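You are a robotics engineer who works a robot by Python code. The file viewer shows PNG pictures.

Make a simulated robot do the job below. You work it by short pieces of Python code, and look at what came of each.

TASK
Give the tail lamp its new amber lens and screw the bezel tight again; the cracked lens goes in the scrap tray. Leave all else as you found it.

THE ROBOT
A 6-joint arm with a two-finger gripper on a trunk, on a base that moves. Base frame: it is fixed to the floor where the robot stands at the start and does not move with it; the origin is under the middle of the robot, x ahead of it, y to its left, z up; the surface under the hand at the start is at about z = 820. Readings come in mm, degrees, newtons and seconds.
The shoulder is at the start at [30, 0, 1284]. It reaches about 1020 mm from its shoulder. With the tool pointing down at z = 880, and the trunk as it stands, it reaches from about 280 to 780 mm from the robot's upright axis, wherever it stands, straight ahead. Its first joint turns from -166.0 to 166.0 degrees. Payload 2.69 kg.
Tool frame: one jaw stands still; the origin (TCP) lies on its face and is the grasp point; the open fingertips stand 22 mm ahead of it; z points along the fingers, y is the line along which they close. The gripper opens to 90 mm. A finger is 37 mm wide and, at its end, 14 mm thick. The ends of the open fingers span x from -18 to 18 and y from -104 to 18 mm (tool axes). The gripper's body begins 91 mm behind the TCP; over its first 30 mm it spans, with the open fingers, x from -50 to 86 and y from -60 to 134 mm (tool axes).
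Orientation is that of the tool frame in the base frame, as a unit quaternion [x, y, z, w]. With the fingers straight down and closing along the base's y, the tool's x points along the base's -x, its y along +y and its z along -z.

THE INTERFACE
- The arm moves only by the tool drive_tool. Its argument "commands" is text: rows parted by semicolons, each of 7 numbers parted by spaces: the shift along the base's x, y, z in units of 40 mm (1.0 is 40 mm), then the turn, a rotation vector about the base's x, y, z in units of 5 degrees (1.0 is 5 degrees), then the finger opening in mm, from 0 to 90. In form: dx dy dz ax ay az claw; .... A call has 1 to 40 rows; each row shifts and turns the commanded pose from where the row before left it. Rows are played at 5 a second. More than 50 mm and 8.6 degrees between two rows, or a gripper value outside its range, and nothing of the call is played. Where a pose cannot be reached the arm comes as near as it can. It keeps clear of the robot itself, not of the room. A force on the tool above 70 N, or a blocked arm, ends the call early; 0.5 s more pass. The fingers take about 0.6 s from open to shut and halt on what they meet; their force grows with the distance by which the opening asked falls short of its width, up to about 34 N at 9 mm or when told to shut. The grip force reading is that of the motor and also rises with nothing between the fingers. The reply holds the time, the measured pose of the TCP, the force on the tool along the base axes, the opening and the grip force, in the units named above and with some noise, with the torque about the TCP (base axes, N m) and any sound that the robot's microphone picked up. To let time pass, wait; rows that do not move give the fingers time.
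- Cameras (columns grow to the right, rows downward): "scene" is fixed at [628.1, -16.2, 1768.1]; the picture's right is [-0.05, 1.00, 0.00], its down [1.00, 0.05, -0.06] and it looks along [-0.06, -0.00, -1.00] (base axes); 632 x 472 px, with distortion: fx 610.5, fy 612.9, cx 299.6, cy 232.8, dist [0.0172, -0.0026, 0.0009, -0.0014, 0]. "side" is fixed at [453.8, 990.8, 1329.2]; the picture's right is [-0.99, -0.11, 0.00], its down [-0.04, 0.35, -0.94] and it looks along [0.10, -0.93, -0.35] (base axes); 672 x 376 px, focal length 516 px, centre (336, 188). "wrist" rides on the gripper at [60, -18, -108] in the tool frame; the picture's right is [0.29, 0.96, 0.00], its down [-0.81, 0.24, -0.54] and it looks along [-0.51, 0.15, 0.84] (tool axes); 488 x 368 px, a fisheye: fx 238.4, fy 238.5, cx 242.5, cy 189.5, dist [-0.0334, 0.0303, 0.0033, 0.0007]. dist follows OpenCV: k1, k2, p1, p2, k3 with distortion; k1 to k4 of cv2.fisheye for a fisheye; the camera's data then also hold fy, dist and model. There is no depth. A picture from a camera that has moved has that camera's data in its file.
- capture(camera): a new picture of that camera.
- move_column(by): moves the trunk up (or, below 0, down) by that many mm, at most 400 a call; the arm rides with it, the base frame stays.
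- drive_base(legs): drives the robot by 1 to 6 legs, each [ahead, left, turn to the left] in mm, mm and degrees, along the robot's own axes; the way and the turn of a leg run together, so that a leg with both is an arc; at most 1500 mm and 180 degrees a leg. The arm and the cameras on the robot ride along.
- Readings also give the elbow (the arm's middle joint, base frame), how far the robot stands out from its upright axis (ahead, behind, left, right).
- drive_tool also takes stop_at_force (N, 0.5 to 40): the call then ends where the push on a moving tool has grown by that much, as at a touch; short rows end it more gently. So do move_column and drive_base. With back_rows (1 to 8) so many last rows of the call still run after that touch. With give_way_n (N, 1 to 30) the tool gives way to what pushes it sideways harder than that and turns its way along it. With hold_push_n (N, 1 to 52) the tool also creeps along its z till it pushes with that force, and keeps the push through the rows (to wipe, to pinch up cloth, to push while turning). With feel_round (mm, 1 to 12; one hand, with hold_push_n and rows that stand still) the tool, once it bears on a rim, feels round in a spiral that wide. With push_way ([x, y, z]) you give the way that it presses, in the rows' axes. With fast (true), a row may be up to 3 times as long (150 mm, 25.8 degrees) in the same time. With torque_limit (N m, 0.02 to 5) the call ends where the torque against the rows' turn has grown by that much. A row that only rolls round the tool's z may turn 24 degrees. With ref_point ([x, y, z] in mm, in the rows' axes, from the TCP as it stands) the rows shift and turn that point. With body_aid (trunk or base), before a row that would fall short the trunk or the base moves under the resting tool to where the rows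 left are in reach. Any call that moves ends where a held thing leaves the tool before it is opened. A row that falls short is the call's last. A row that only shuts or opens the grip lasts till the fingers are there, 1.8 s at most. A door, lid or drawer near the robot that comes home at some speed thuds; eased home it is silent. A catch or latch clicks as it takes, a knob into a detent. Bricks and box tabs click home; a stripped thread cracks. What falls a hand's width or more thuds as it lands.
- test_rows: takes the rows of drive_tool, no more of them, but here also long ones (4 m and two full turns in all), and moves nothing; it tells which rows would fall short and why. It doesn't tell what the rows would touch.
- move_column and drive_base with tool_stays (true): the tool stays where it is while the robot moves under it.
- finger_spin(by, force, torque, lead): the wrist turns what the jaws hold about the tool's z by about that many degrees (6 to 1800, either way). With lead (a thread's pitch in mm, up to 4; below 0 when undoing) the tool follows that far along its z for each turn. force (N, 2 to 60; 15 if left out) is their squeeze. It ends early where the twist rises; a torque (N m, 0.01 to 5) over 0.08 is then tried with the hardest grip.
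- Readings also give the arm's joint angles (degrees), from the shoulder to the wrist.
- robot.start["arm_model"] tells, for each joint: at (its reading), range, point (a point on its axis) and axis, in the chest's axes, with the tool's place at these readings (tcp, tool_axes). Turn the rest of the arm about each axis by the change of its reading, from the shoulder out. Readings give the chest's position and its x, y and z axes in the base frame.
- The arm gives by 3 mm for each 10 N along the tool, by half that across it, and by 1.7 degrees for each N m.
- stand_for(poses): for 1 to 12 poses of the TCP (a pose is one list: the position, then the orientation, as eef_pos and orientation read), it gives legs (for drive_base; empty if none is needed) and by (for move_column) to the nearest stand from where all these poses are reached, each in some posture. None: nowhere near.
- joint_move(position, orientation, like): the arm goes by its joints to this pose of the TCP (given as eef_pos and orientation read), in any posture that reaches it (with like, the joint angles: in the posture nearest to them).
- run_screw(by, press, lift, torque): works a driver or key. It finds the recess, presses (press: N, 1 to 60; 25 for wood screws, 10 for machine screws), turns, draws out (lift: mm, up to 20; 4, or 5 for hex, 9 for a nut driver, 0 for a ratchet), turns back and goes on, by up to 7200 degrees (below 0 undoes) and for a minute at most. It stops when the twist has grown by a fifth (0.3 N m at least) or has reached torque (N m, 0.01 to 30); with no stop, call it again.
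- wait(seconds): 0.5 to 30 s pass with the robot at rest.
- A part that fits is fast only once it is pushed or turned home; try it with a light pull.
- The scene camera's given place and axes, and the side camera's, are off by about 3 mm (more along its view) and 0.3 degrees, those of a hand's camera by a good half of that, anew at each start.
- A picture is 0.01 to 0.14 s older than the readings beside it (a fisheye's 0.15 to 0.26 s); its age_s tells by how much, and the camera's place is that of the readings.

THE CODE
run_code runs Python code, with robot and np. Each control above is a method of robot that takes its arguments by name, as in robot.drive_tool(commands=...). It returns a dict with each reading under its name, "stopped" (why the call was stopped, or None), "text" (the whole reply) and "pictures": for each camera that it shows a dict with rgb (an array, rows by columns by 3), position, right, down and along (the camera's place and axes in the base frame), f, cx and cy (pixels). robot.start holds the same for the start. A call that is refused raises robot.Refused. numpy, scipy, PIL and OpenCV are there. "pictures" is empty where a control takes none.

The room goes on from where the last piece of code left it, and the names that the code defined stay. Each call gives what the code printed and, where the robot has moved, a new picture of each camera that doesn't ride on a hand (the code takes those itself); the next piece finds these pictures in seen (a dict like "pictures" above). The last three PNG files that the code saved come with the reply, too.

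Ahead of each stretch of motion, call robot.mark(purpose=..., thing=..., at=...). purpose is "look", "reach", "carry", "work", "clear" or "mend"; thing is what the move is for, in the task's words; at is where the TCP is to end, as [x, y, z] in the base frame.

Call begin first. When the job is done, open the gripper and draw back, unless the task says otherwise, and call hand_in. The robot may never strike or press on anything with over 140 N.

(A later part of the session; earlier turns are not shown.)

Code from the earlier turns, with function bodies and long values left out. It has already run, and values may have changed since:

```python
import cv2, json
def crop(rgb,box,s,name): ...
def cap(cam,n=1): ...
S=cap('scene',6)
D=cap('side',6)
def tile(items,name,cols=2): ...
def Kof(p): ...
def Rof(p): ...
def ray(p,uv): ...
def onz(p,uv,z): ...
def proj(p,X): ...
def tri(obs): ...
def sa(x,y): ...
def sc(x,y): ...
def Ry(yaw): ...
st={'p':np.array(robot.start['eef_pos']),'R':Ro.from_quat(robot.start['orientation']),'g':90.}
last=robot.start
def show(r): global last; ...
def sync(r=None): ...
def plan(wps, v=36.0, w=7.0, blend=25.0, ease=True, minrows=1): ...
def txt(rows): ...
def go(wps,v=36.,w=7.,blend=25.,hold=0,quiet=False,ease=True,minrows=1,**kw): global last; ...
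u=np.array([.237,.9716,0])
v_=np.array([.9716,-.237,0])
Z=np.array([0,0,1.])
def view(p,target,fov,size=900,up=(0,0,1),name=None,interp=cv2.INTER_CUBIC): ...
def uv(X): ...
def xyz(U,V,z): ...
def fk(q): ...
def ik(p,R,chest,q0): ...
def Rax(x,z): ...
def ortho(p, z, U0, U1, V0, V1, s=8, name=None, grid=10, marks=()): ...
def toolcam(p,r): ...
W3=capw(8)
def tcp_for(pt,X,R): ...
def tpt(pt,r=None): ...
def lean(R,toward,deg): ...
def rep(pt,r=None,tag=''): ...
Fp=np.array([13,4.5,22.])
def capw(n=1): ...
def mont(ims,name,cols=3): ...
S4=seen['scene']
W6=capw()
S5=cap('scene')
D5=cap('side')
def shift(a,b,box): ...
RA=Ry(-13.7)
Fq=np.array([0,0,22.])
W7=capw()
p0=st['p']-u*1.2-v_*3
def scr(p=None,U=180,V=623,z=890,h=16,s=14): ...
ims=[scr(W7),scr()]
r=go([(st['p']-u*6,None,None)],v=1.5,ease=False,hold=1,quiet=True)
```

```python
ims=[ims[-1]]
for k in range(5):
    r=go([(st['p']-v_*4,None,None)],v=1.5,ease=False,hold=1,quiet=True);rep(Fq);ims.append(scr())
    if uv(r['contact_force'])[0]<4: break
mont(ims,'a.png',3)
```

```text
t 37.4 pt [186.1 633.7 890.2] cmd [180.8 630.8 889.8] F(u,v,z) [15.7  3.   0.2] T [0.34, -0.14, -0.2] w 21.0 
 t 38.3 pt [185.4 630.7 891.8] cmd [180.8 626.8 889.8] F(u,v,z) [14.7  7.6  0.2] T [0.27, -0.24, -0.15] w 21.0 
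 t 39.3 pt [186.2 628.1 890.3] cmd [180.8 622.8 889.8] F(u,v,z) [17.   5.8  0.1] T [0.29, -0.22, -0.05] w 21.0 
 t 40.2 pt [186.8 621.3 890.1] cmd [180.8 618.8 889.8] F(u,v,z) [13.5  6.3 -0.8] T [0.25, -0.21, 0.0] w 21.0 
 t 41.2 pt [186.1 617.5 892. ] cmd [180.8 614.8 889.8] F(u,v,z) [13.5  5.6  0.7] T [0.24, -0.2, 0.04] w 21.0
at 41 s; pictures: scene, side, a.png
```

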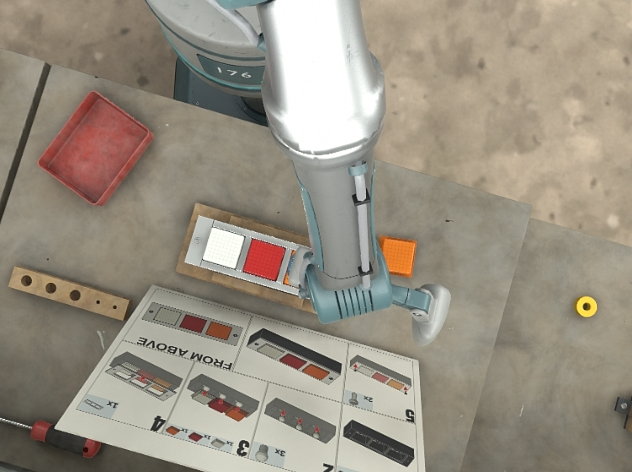

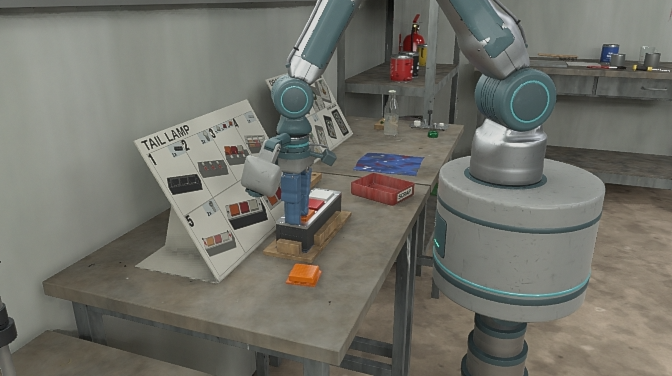

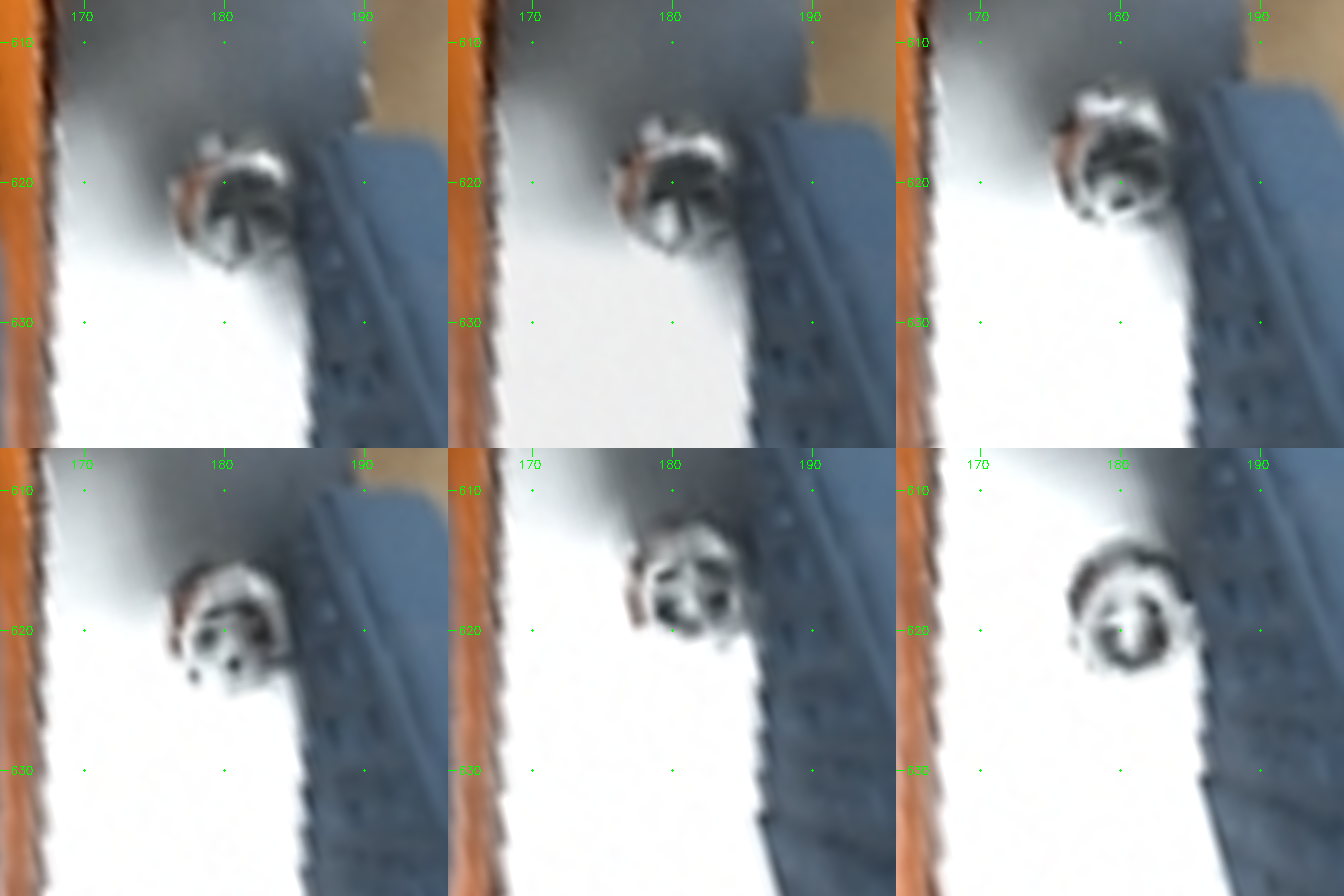

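```python
S6=seen['scene'];D6=seen['side'];W8=capw()
print(shift(S5,S6,(195,222,250,265)))
tile([(S5['rgb'],(170,195,290,305),6),(S6['rgb'],(170,195,290,305),6),(D5['rgb'],(255,180,360,275),7),(D6['rgb'],(255,180,360,275),7)],'b.png')
crop(W8['rgb'],(0,0,488,368),2.5,'a.png')
```

```text
(array([ 0.24, -1.1 ], dtype=float32), 0.99)
at 41 s; pictures: b.png, a.png
```

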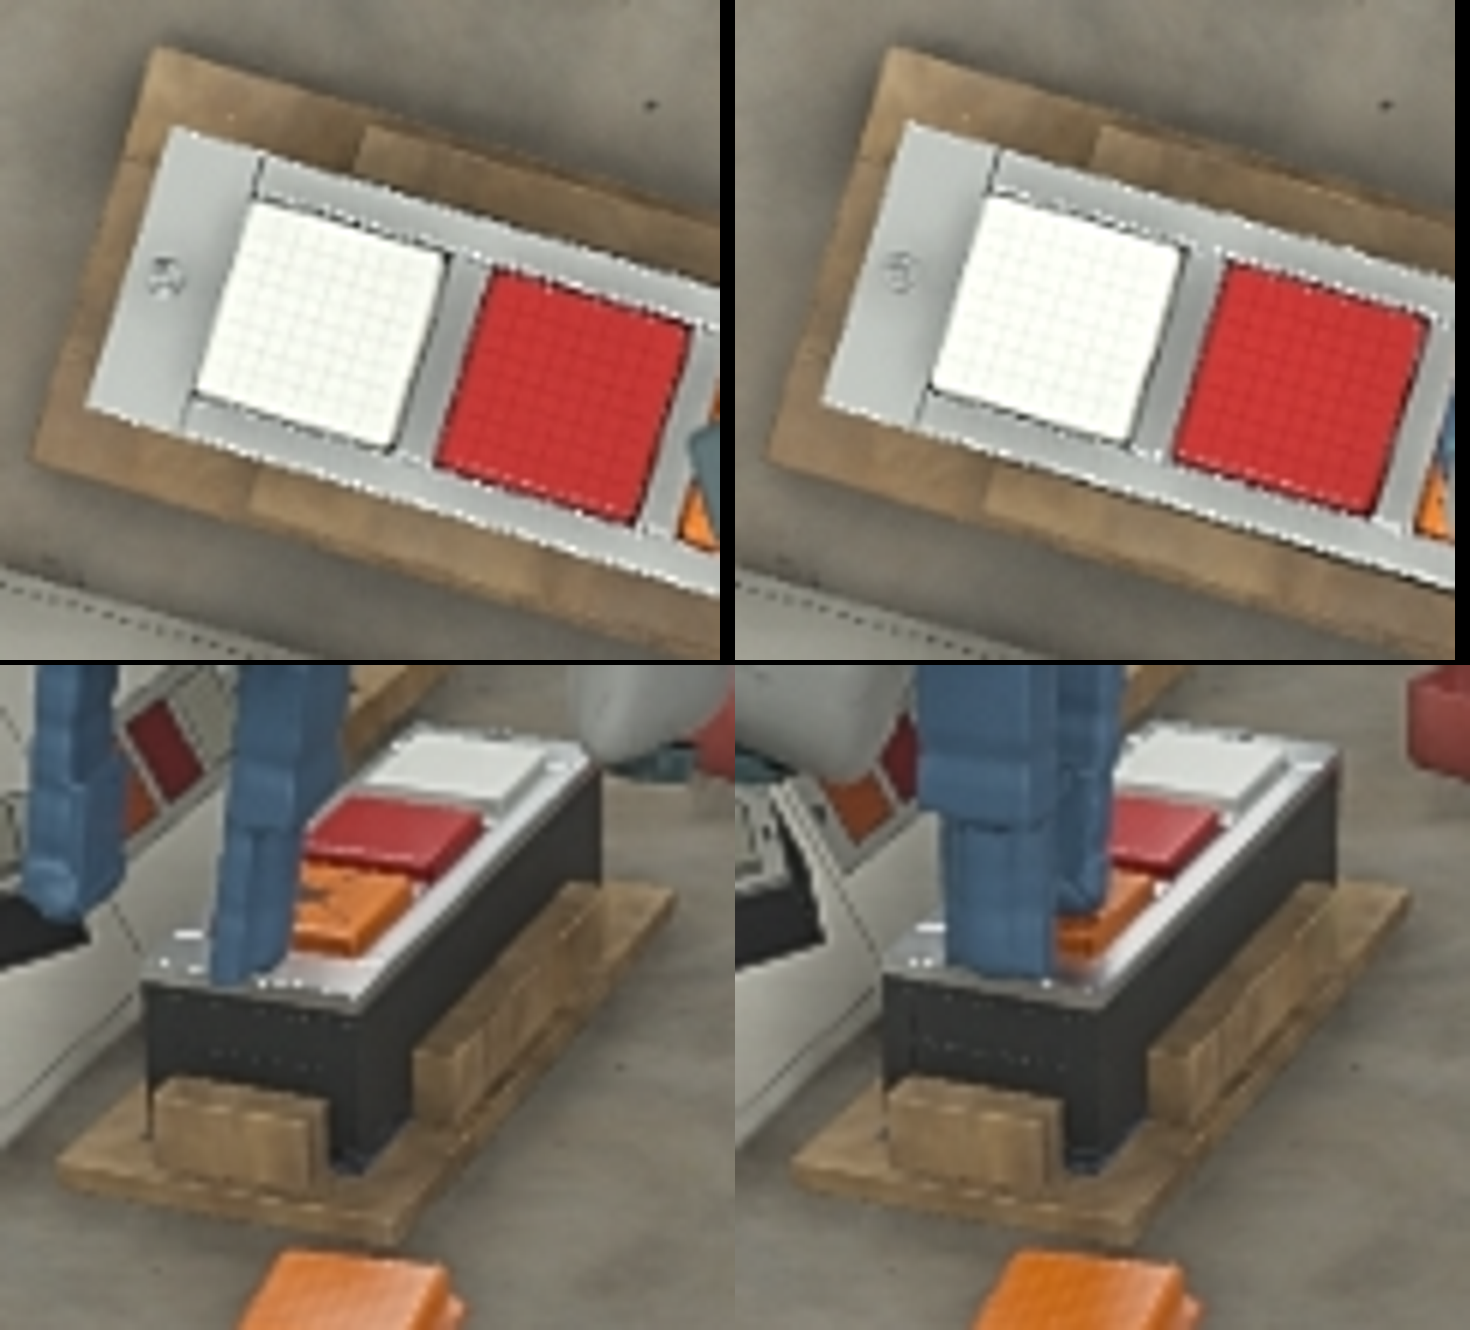

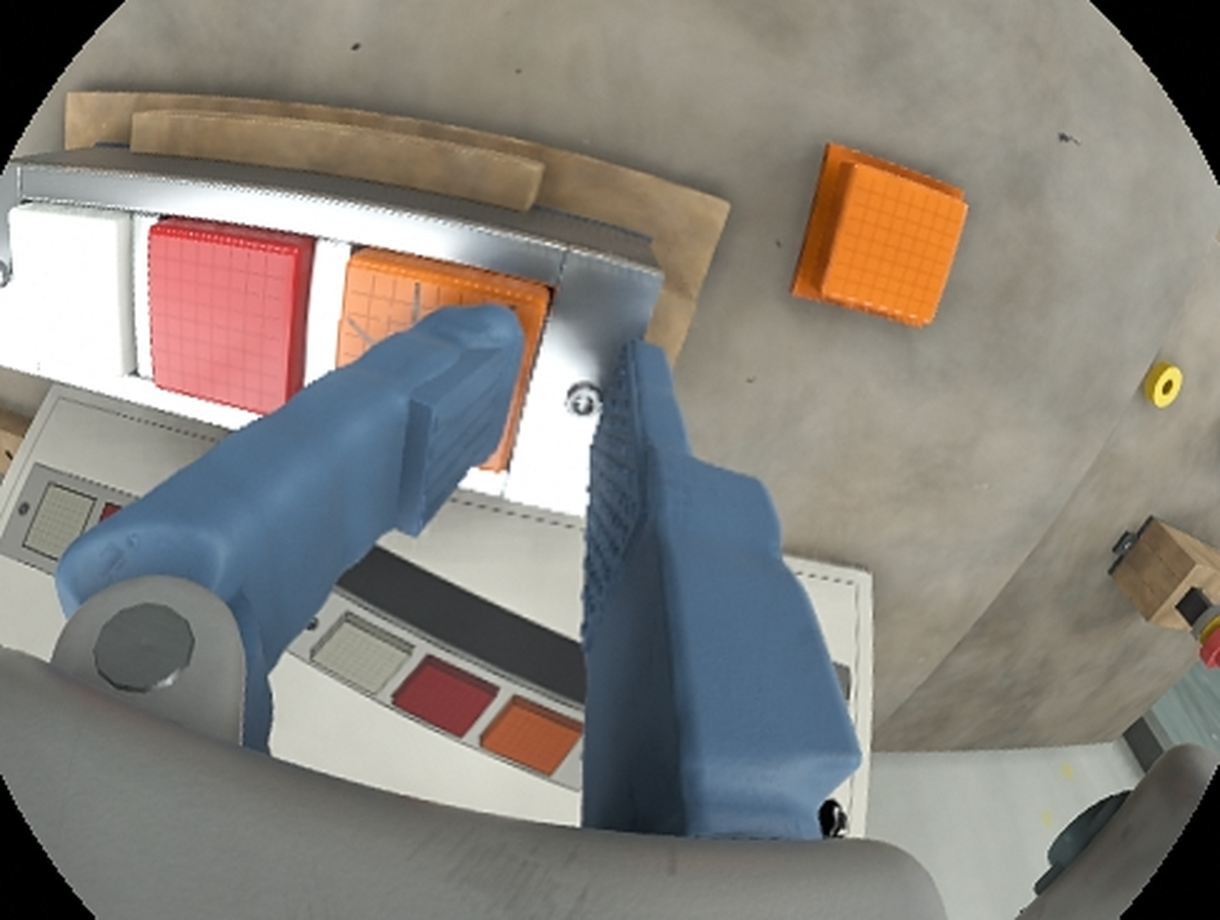

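```python
r=go([(st['p']-u*8-Z*1.5,None,None)],v=2,ease=False,hold=1,quiet=True);rep(Fq);ims=[scr()]
for k in range(4):
    r=go([(st['p']-v_*3,None,None)],v=1.5,ease=False,hold=1,quiet=True);rep(Fq);ims.append(scr())
    if uv(r['contact_force'])[0]<15 or uv(tpt(Fq))[1]<608.5: break
mont(ims,'a.png',3)
```

```text
t 42.7 pt [185.2 618.7 892.4] cmd [172.8 614.8 888.3] F(u,v,z) [39.4  2.9  6.8] T [0.72, -0.2, 0.13] w 20.4 
 t 43.6 pt [185.8 617.5 892. ] cmd [172.8 611.8 888.3] F(u,v,z) [40.5  6.8  8. ] T [0.67, -0.23, 0.21] w 20.4 
 t 44.8 pt [185.6 616.1 891.9] cmd [172.8 608.8 888.3] F(u,v,z) [39.  10.6  6.5] T [0.56, -0.42, 0.31] w 19.9 
 t 46.1 pt [184.5 612.7 893.2] cmd [172.8 605.8 888.3] F(u,v,z) [39.   9.5  6.7] T [0.61, -0.48, 0.4] w 20.3 
 t 47.0 pt [183.5 609.3 891. ] cmd [172.8 602.8 888.3] F(u,v,z) [39.6  8.6  3.1] T [0.7, -0.39, 0.53] w 20.3
at 48 s; pictures: scene, side, a.png
```

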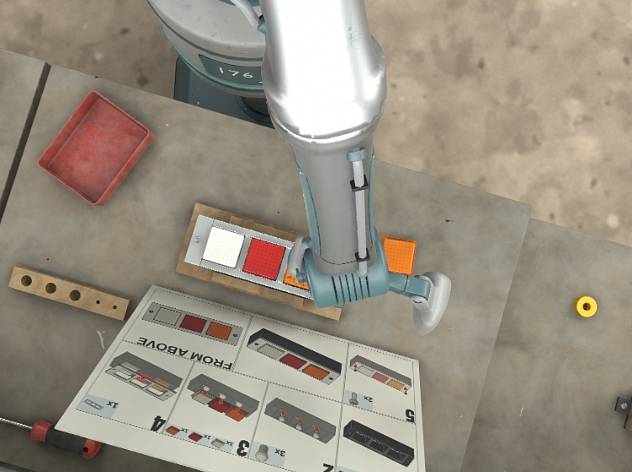

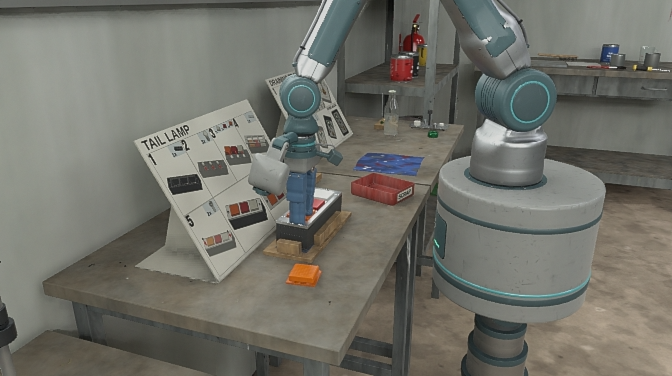

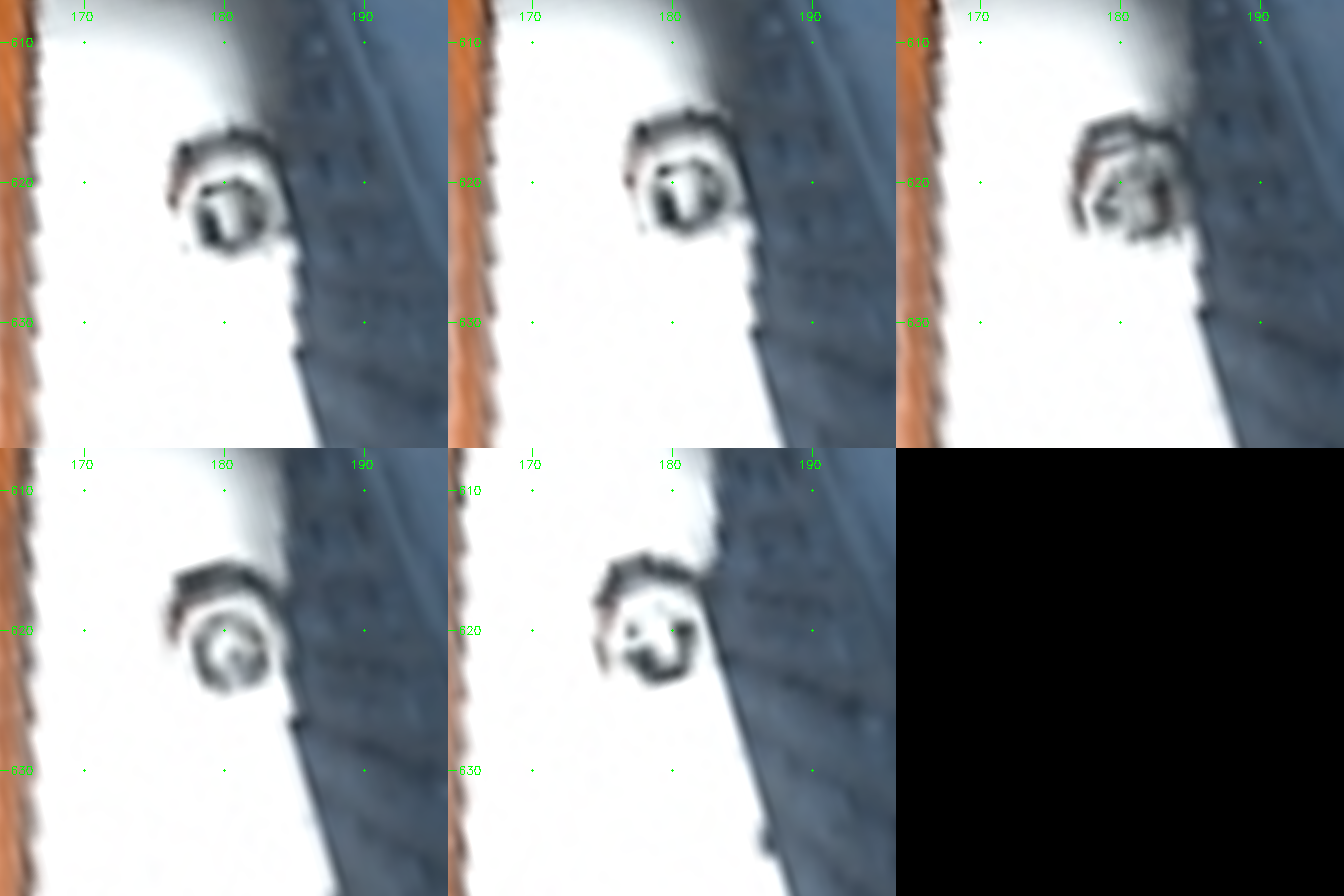

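```python
def path(pts,g=None,**kw):
    # pts: list of (TCP position, number of rows)
    global last
    rows=[];p=st['p'];g=st['g'] if g is None else g
    for q,n in pts:
        for i in range(n): rows.append(list((np.array(q)-p)/40/n)+[0,0,0,g])
        p=np.array(q,float)
    r=robot.drive_tool(commands=txt(rows),**kw);last=r;st['g']=g
    if r['stopped']: sync(r);show(r)
    else: st['p']=p
    ex=[l for l in r['text'].split('\n') if 'sound' in l or 'heard' in l]
    if ex: print(ex)
    return r
def stroke(Uoff,Uon,V0,V1,z,n=6):
    U,V,zz=st['p']@u,st['p']@v_,z+22
    s=np.sign(V0-V1)
    return path([(xyz(Uoff,V+2*s,zz),2),(xyz(Uoff,V0,zz),3),(xyz(Uon,V0,zz),2),(xyz(Uon,V1,zz),n)])
ims=[];sd=[]
for k in range(3):
    r=stroke(189,180.5,635,605,890.3);rep(Fq);ims.append(scr(h=40,s=6))
    if r['stopped'] or uv(r['contact_force'])[0]<6: break
mont(ims,'a.png',3)
```

```text
t 50.8 pt [185.5 608.  891.9] cmd [180.5 605.1 890.3] F(u,v,z) [16.9  3.5  2.1] T [0.28, -0.15, 0.21] w 20.5 
 t 54.7 pt [185.7 606.2 891.7] cmd [180.5 605.1 890.3] F(u,v,z) [17.4  0.9  2.1] T [0.3, -0.18, 0.24] w 20.5 
 t 58.5 pt [181.5 603.2 889.8] cmd [180.5 605.1 890.3] F(u,v,z) [-0.5 -0.3  0.6] T [0.01, -0.01, -0.05] w 20.5
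at 58 s; pictures: scene, side, a.png
```

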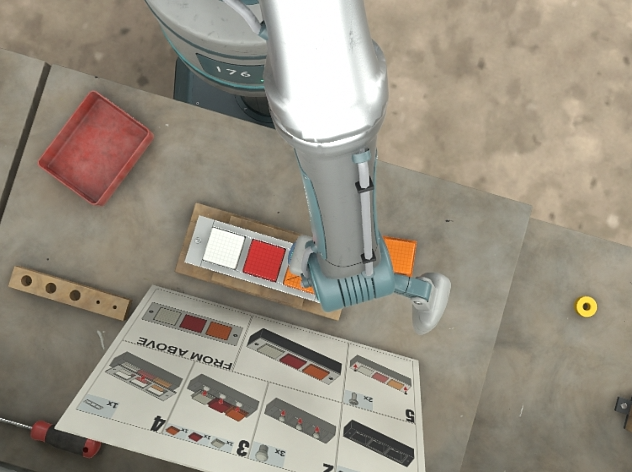

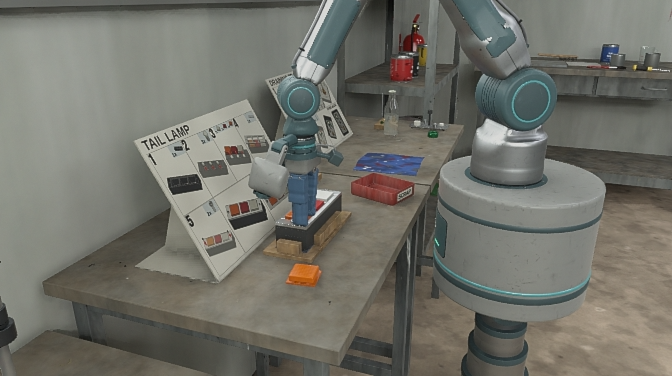

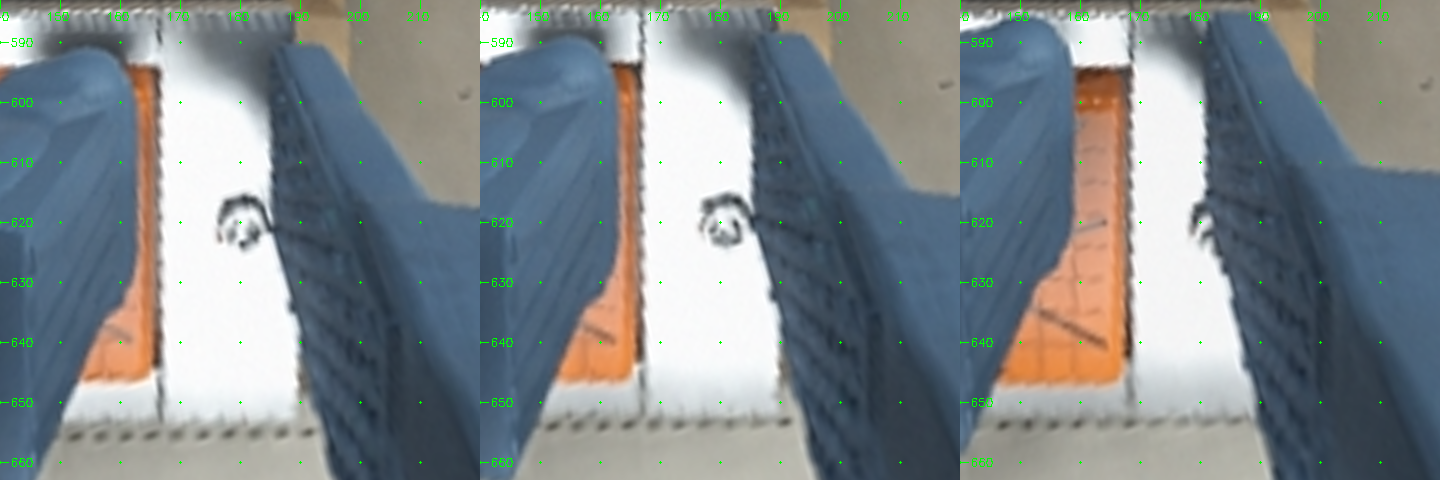

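```python
r=path([(xyz(190,601,912.5),3)]);rep(Fq)
W9=capw();D7=cap('side')
mont([scr(W8,h=25,s=12),scr(W9,h=25,s=12)],'a.png',2)
tile([(D['rgb'],(272,205,312,245),18),(D7['rgb'],(272,205,312,245),18)],'b.png')
```

```text
t 60.2 pt [188.9 599.7 890.5] cmd [190.  601.1 890.5] F(u,v,z) [-0.2 -0.5  0.2] T [-0.03, 0.02, 0.0] w 20.5
at 60 s; pictures: scene, side, a.png, b.png
```

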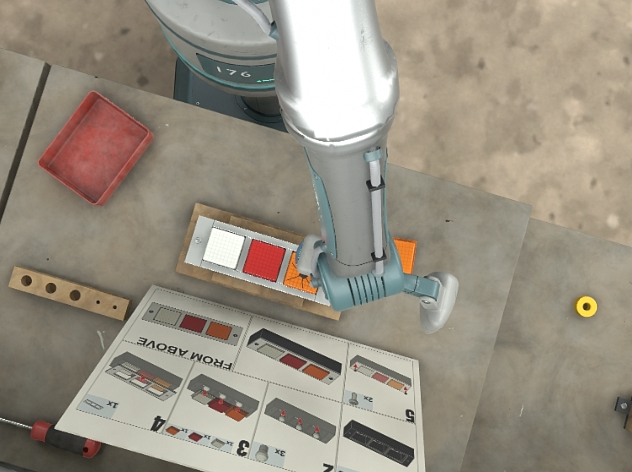

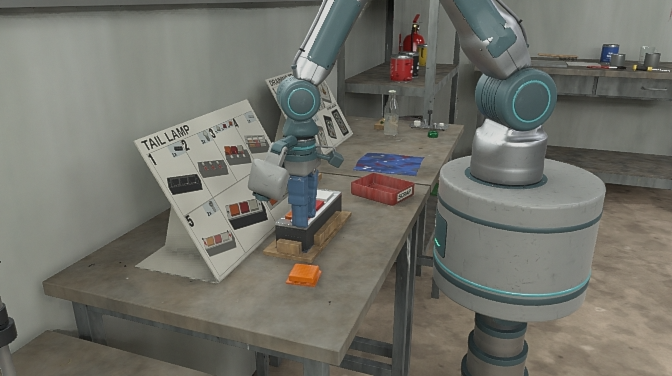

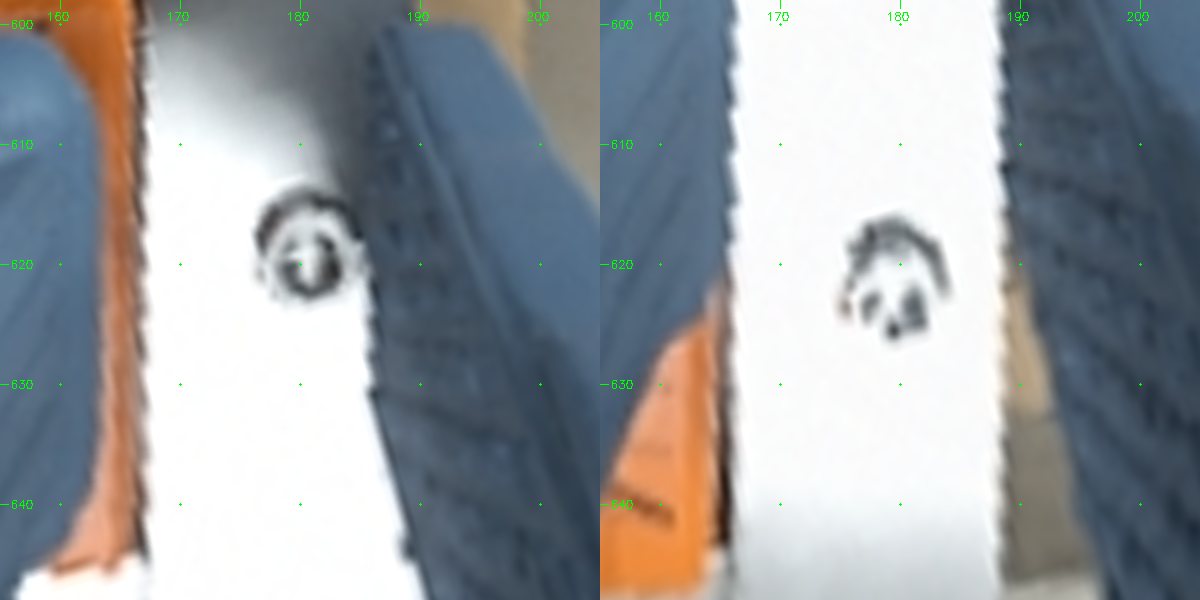

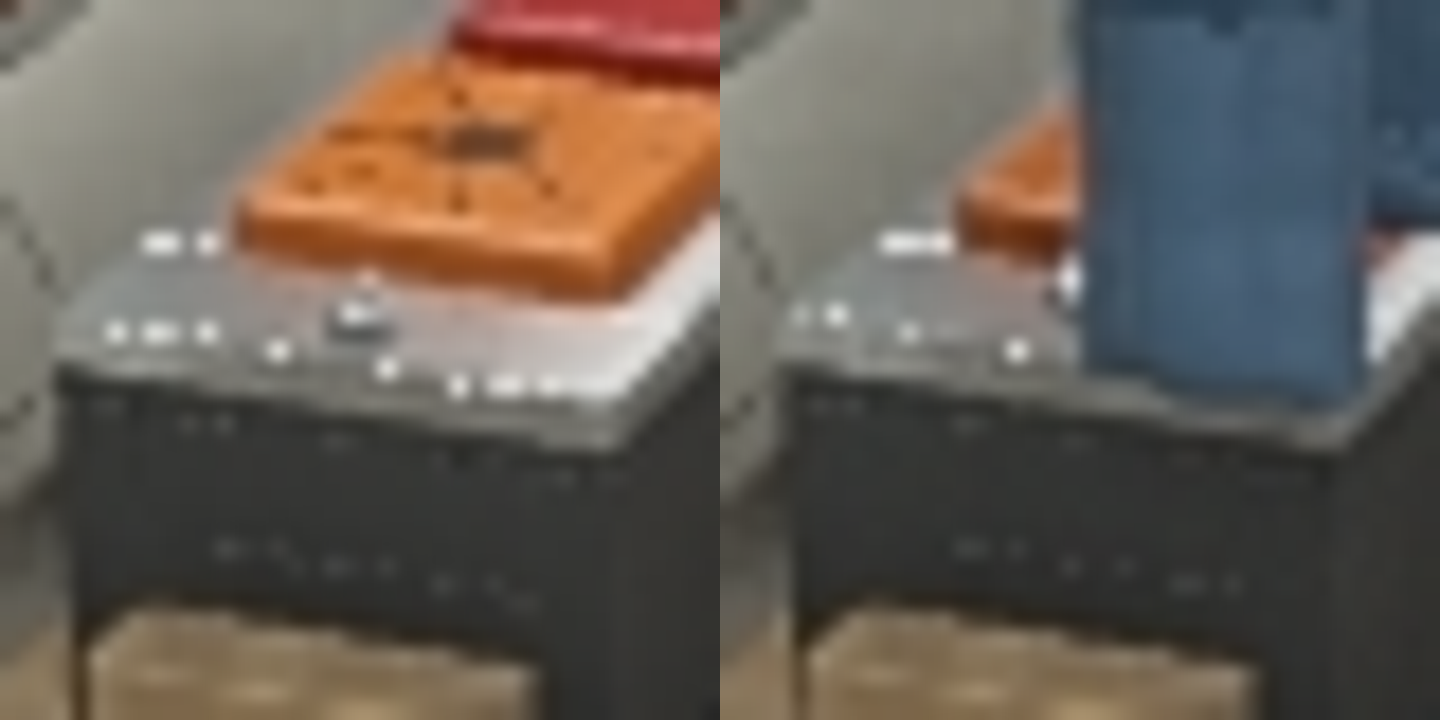

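```python
def stroke(Uoff,Uon,V0,V1,z0,z1=None,n=6):
    z1=z0 if z1 is None else z1
    V=st['p']@v_;s=np.sign(V0-V1)
    return path([(xyz(Uoff,V+2*s,max(st['p'][2],z1+22)),2),(xyz(Uoff,V0,z0+22),3),(xyz(Uon,V0,z0+22),2),(xyz(Uon,V1,z1+22),n)])
def sv(p=None,U=180,V=626): return ortho(p or capw(),889,U-22,U+16,V-16,V+30,10)
ims=[]
for k in range(4):
    r=stroke(189,183.3,635,608,892+.7*k,890.5);rep(Fq);ims.append(sv())
    if r['stopped'] or uv(r['contact_force'])[0]<3: break
mont(ims,'a.png',4)
```

```text
t 63.1 pt [184.9 609.9 892.9] cmd [183.3 608.1 890.5] F(u,v,z) [8.2 2.3 2.6] T [0.13, -0.13, 0.11] w 20.5 
 t 66.6 pt [184.5 608.6 892.3] cmd [183.3 608.1 890.5] F(u,v,z) [8.9 2.6 4.9] T [0.16, -0.2, 0.11] w 20.5 
 t 70.4 pt [185.  608.4 893.9] cmd [183.3 608.1 890.5] F(u,v,z) [9.9 0.6 3.9] T [0.13, -0.17, 0.16] w 20.5 
 t 74.3 pt [186.1 608.7 892.9] cmd [183.3 608.1 890.5] F(u,v,z) [8.3 5.2 0.4] T [0.1, -0.11, 0.1] w 20.5
at 74 s; pictures: scene, side, a.png
```

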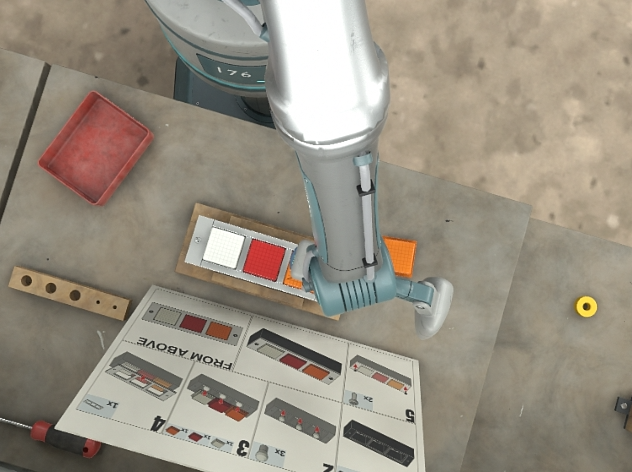

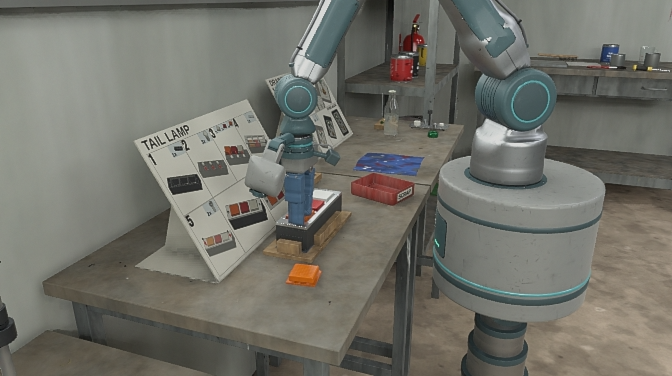

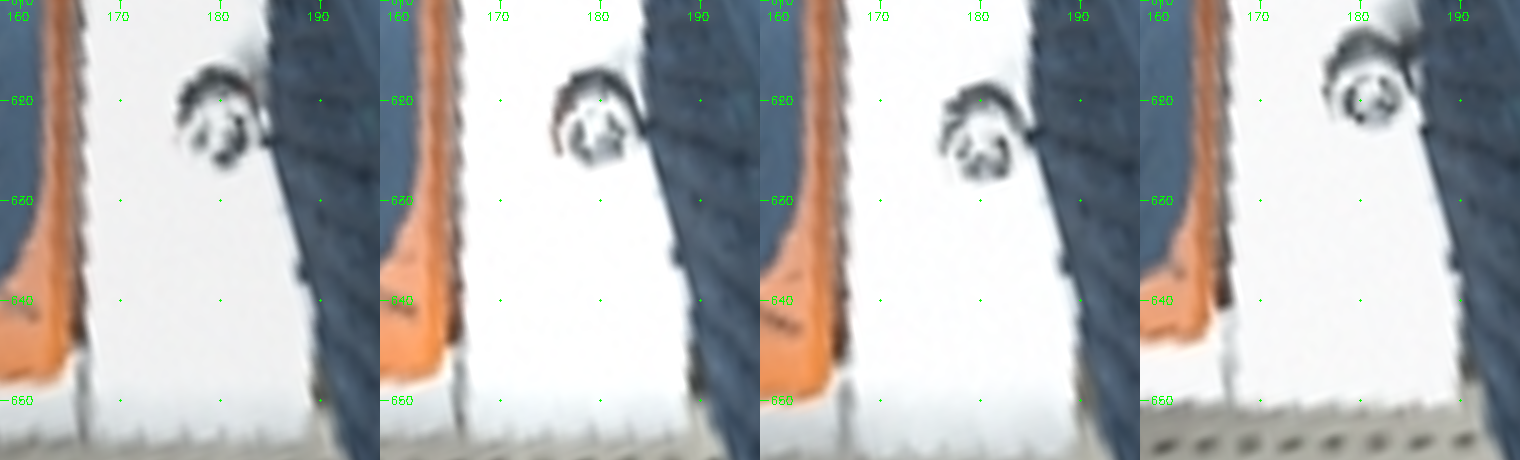

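```python
robot.mark(purpose='look',thing='bezel screw at the amber end',at=list(xyz(190,592,914)))
r=path([(xyz(189,610,913.5),2),(xyz(190,592,914),3)]);rep(Fq)
W10=capw();D8=cap('side')
mont([sv(W9),sv(W10)],'a.png',2)
tile([(D['rgb'],(272,205,312,245),12),(D7['rgb'],(272,205,312,245),12),(D8['rgb'],(272,205,312,245),12)],'b.png',3)
view(W10,xyz(180,622,892),16,900,name='c.png');
```

```text
t 75.6 pt [188.3 588.7 892. ] cmd [190.  592.1 892. ] F(u,v,z) [-0.3 -0.3 -0.5] T [0.0, -0.01, 0.0] w 20.5
at 76 s; pictures: scene, side, a.png, b.png, c.png
```

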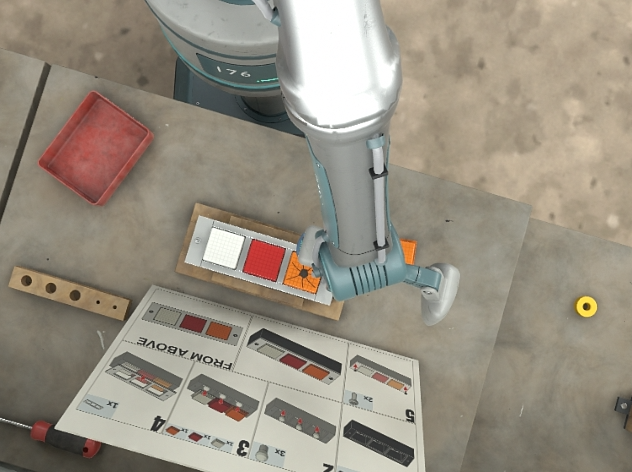

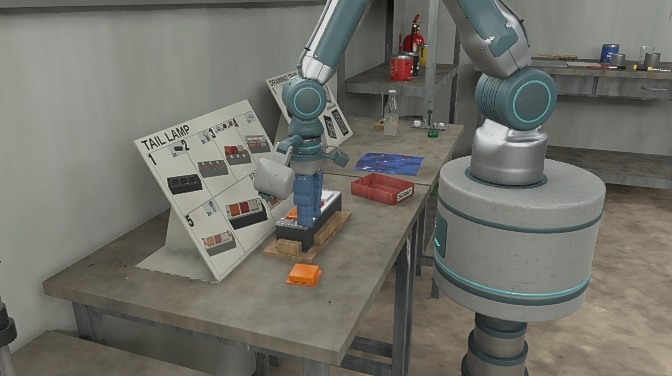

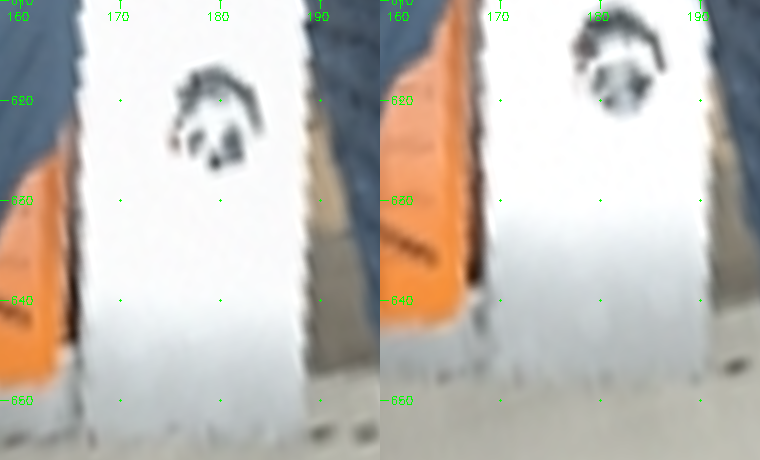

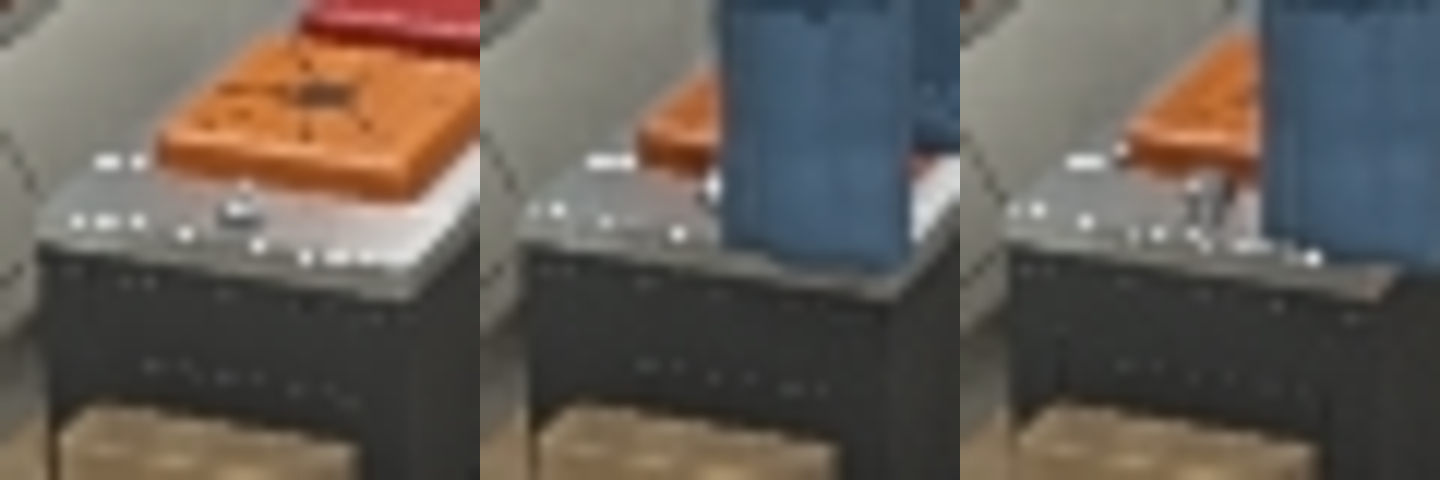

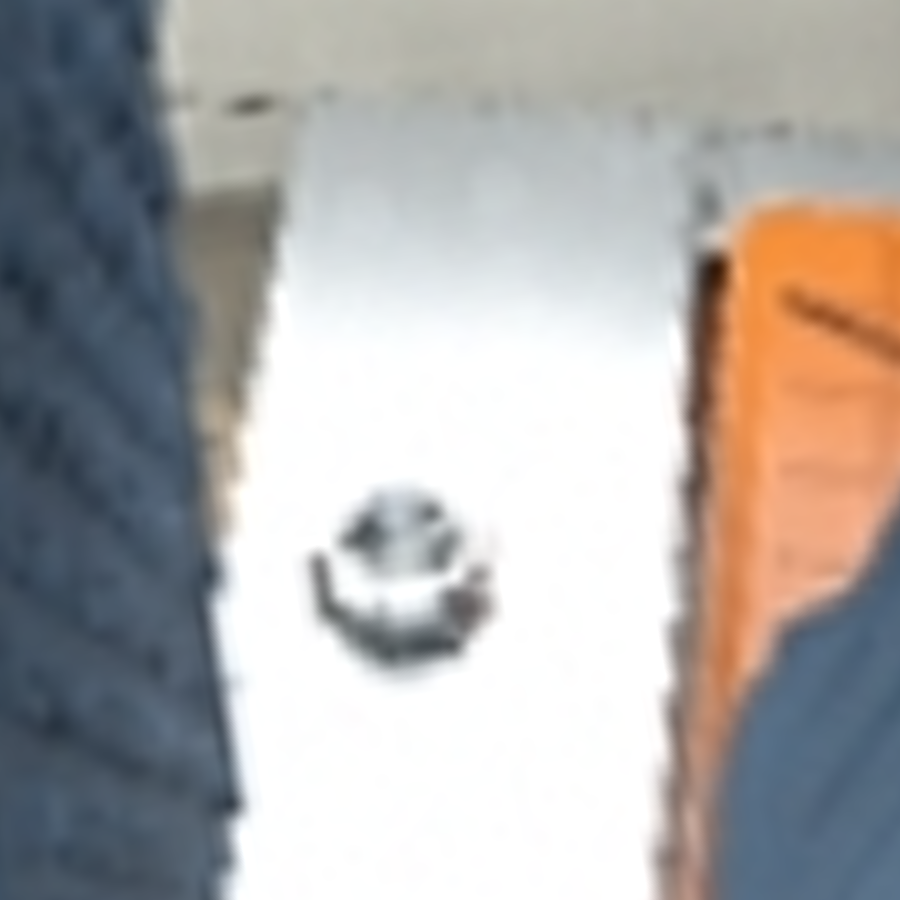

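```python
print(last['robot x, y, heading'],last['chest position'],last['chest axes'])
print('lamp shift',shift(S,seen['scene'],(195,222,250,265)),shift(S,seen['scene'],(240,236,290,288)))
RW=Ry(156.3);nW=RW.apply([0,1,0]);tW=RW.apply([1,0,0])
cW=xyz(-18.5,621,0)
tg=cW+nW*8-tW*12+Z*920
robot.mark(purpose='reach',thing='bezel screw at the white end',at=list(tg-Z*8))
r=go([(xyz(185,592,940),Ry(-5),None),(tg+Z*20+u*8,Ry(148),None),(tg,RW,22)],v=20,w=8.4,blend=10,hold=1);rep(Fq)
print(last['robot x, y, heading'],last['chest position'],last['chest axes'])
W11=capw()
ortho(W11,889,-50,50,575,670,10,'a.png',10);
crop(W11['rgb'],(0,0,488,368),2.5,'b.png')
crop(cap('side')['rgb'],(272,205,312,245),16,'c.png')
```

```text
[170.1, -112.7, -0.4] [171.7, -111.3, 1134.3] [[1.0, -0.006, -0.0025], [0.006, 1.0, -0.001], [0.0025, 0.001, 1.0]]
lamp shift (array([-0.56, -0.92], dtype=float32), 0.997) (array([-0.44, -0.92], dtype=float32), 0.944)
t 81.4 pos [583.5, -167.1, 920.0] rot [156.2   0.4  -0. ] F [-0.5, 0.3, 0.5] T [0.02, 0.03, 0.02] w 20.5 gf 0.1 J [7.7, 24.3, 0.0, 132.6, -0.2, 23.2, -164.0] stop None
   >> joints allow a turn about the tool's z of: [330.0, -10.0]
 t 81.4 pt [-24.1 606.4 898. ] cmd [-24.3 607.9 898. ] F(u,v,z) [ 0.2 -0.6  0.5] T [0.02, 0.03, 0.02] w 20.5 
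[170.1, -112.6, -0.4] [170.6, -112.3, 1135.0] [[1.0, -0.006, -0.0025], [0.006, 1.0, 0.0003], [0.0025, -0.0003, 1.0]]
at 81 s; pictures: scene, side, a.png, b.png, c.png
```

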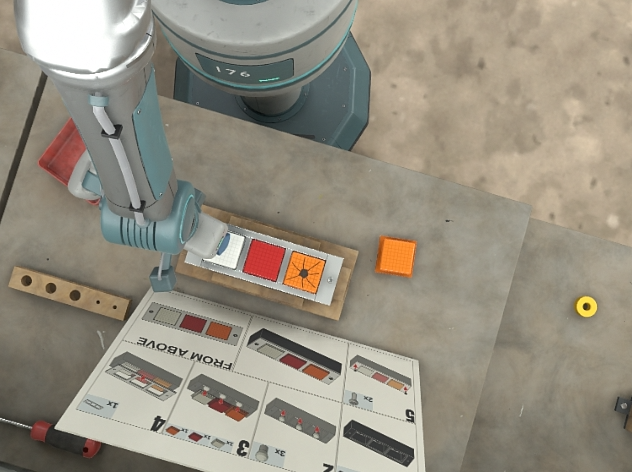

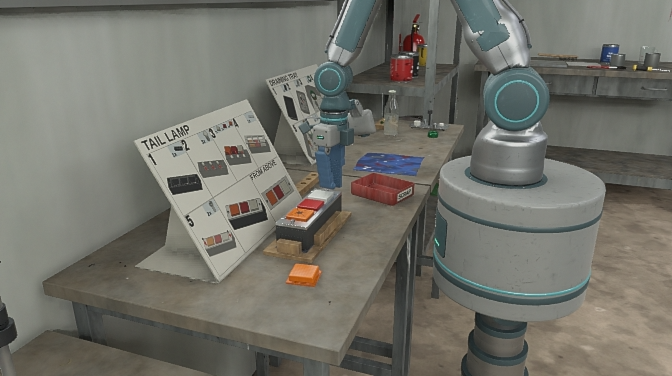

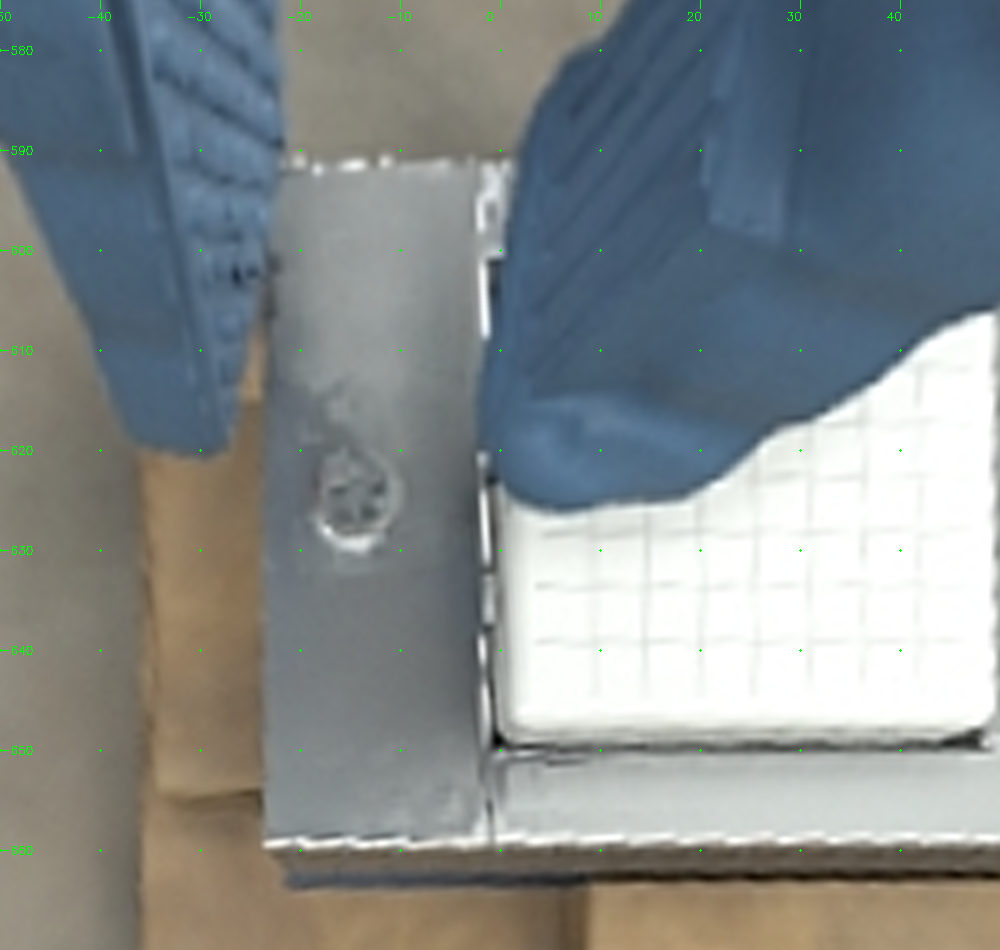

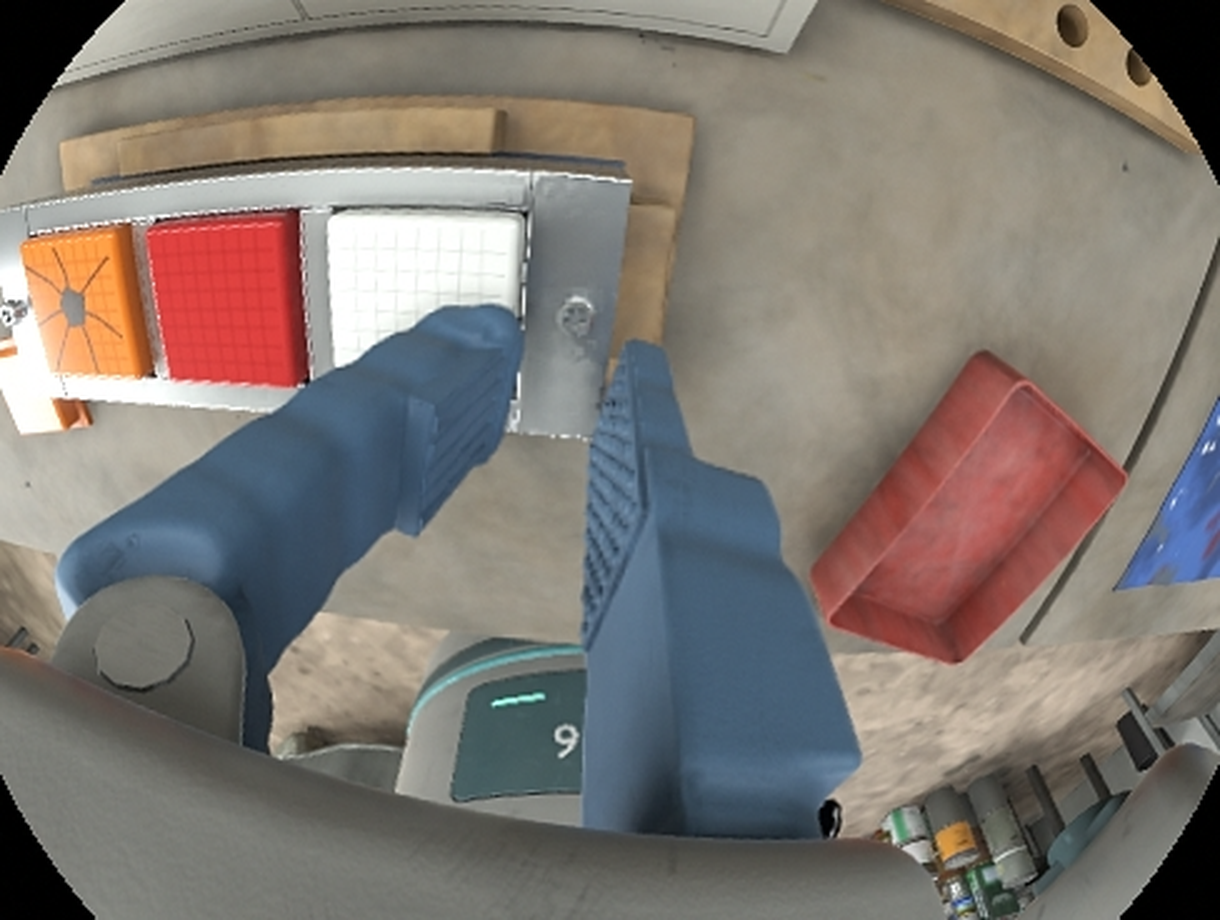

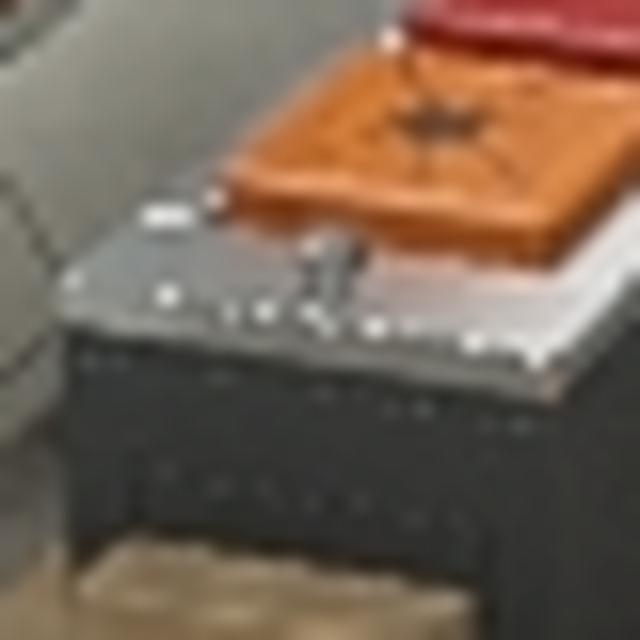

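```python
cW=xyz(-14.5,625.3,0)
p0=cW+nW*6-tW*10.5+Z*917
r=go([(p0,None,None)],v=4,quiet=True)
r=go([(p0-Z*14,None,None)],v=1.2,blend=0,ease=False,stop_at_force=2.5,quiet=True);rep(Fq)
W12=capw()
ortho(W12,889,-50,50,575,670,10,'a.png',10);
```

```text
t 84.7 pos [590.0, -163.6, 910.1] rot [156.2   0.4  -0. ] F [-0.1, 0.4, 1.0] T [0.03, 0.0, -0.03] w 20.5 gf 0.0 J [7.2, 26.1, 0.0, 131.7, -0.1, 22.3, -163.6] stop stopped in row 7: the force on the tool changed by as much as was asked; the commanded pose now lies on the row's line, as far along as the tool got
   >> joints allow a turn about the tool's z of: [330.0, -10.0] | stopped in row 7: the force on the tool changed by as much as was asked; the commanded pose now lies on the row's line, as far along as the tool got
 t 84.7 pt [-19.2 611.9 888.1] cmd [-19.2 611.9 888.1] F(u,v,z) [ 0.4 -0.2  1. ] T [0.03, 0.0, -0.03] w 20.5 stopped in row 7: the force on the tool changed by as much as was asked; the commanded pose now lies on the row's line, as far along as the tool got
at 85 s; pictures: scene, side, a.png
```

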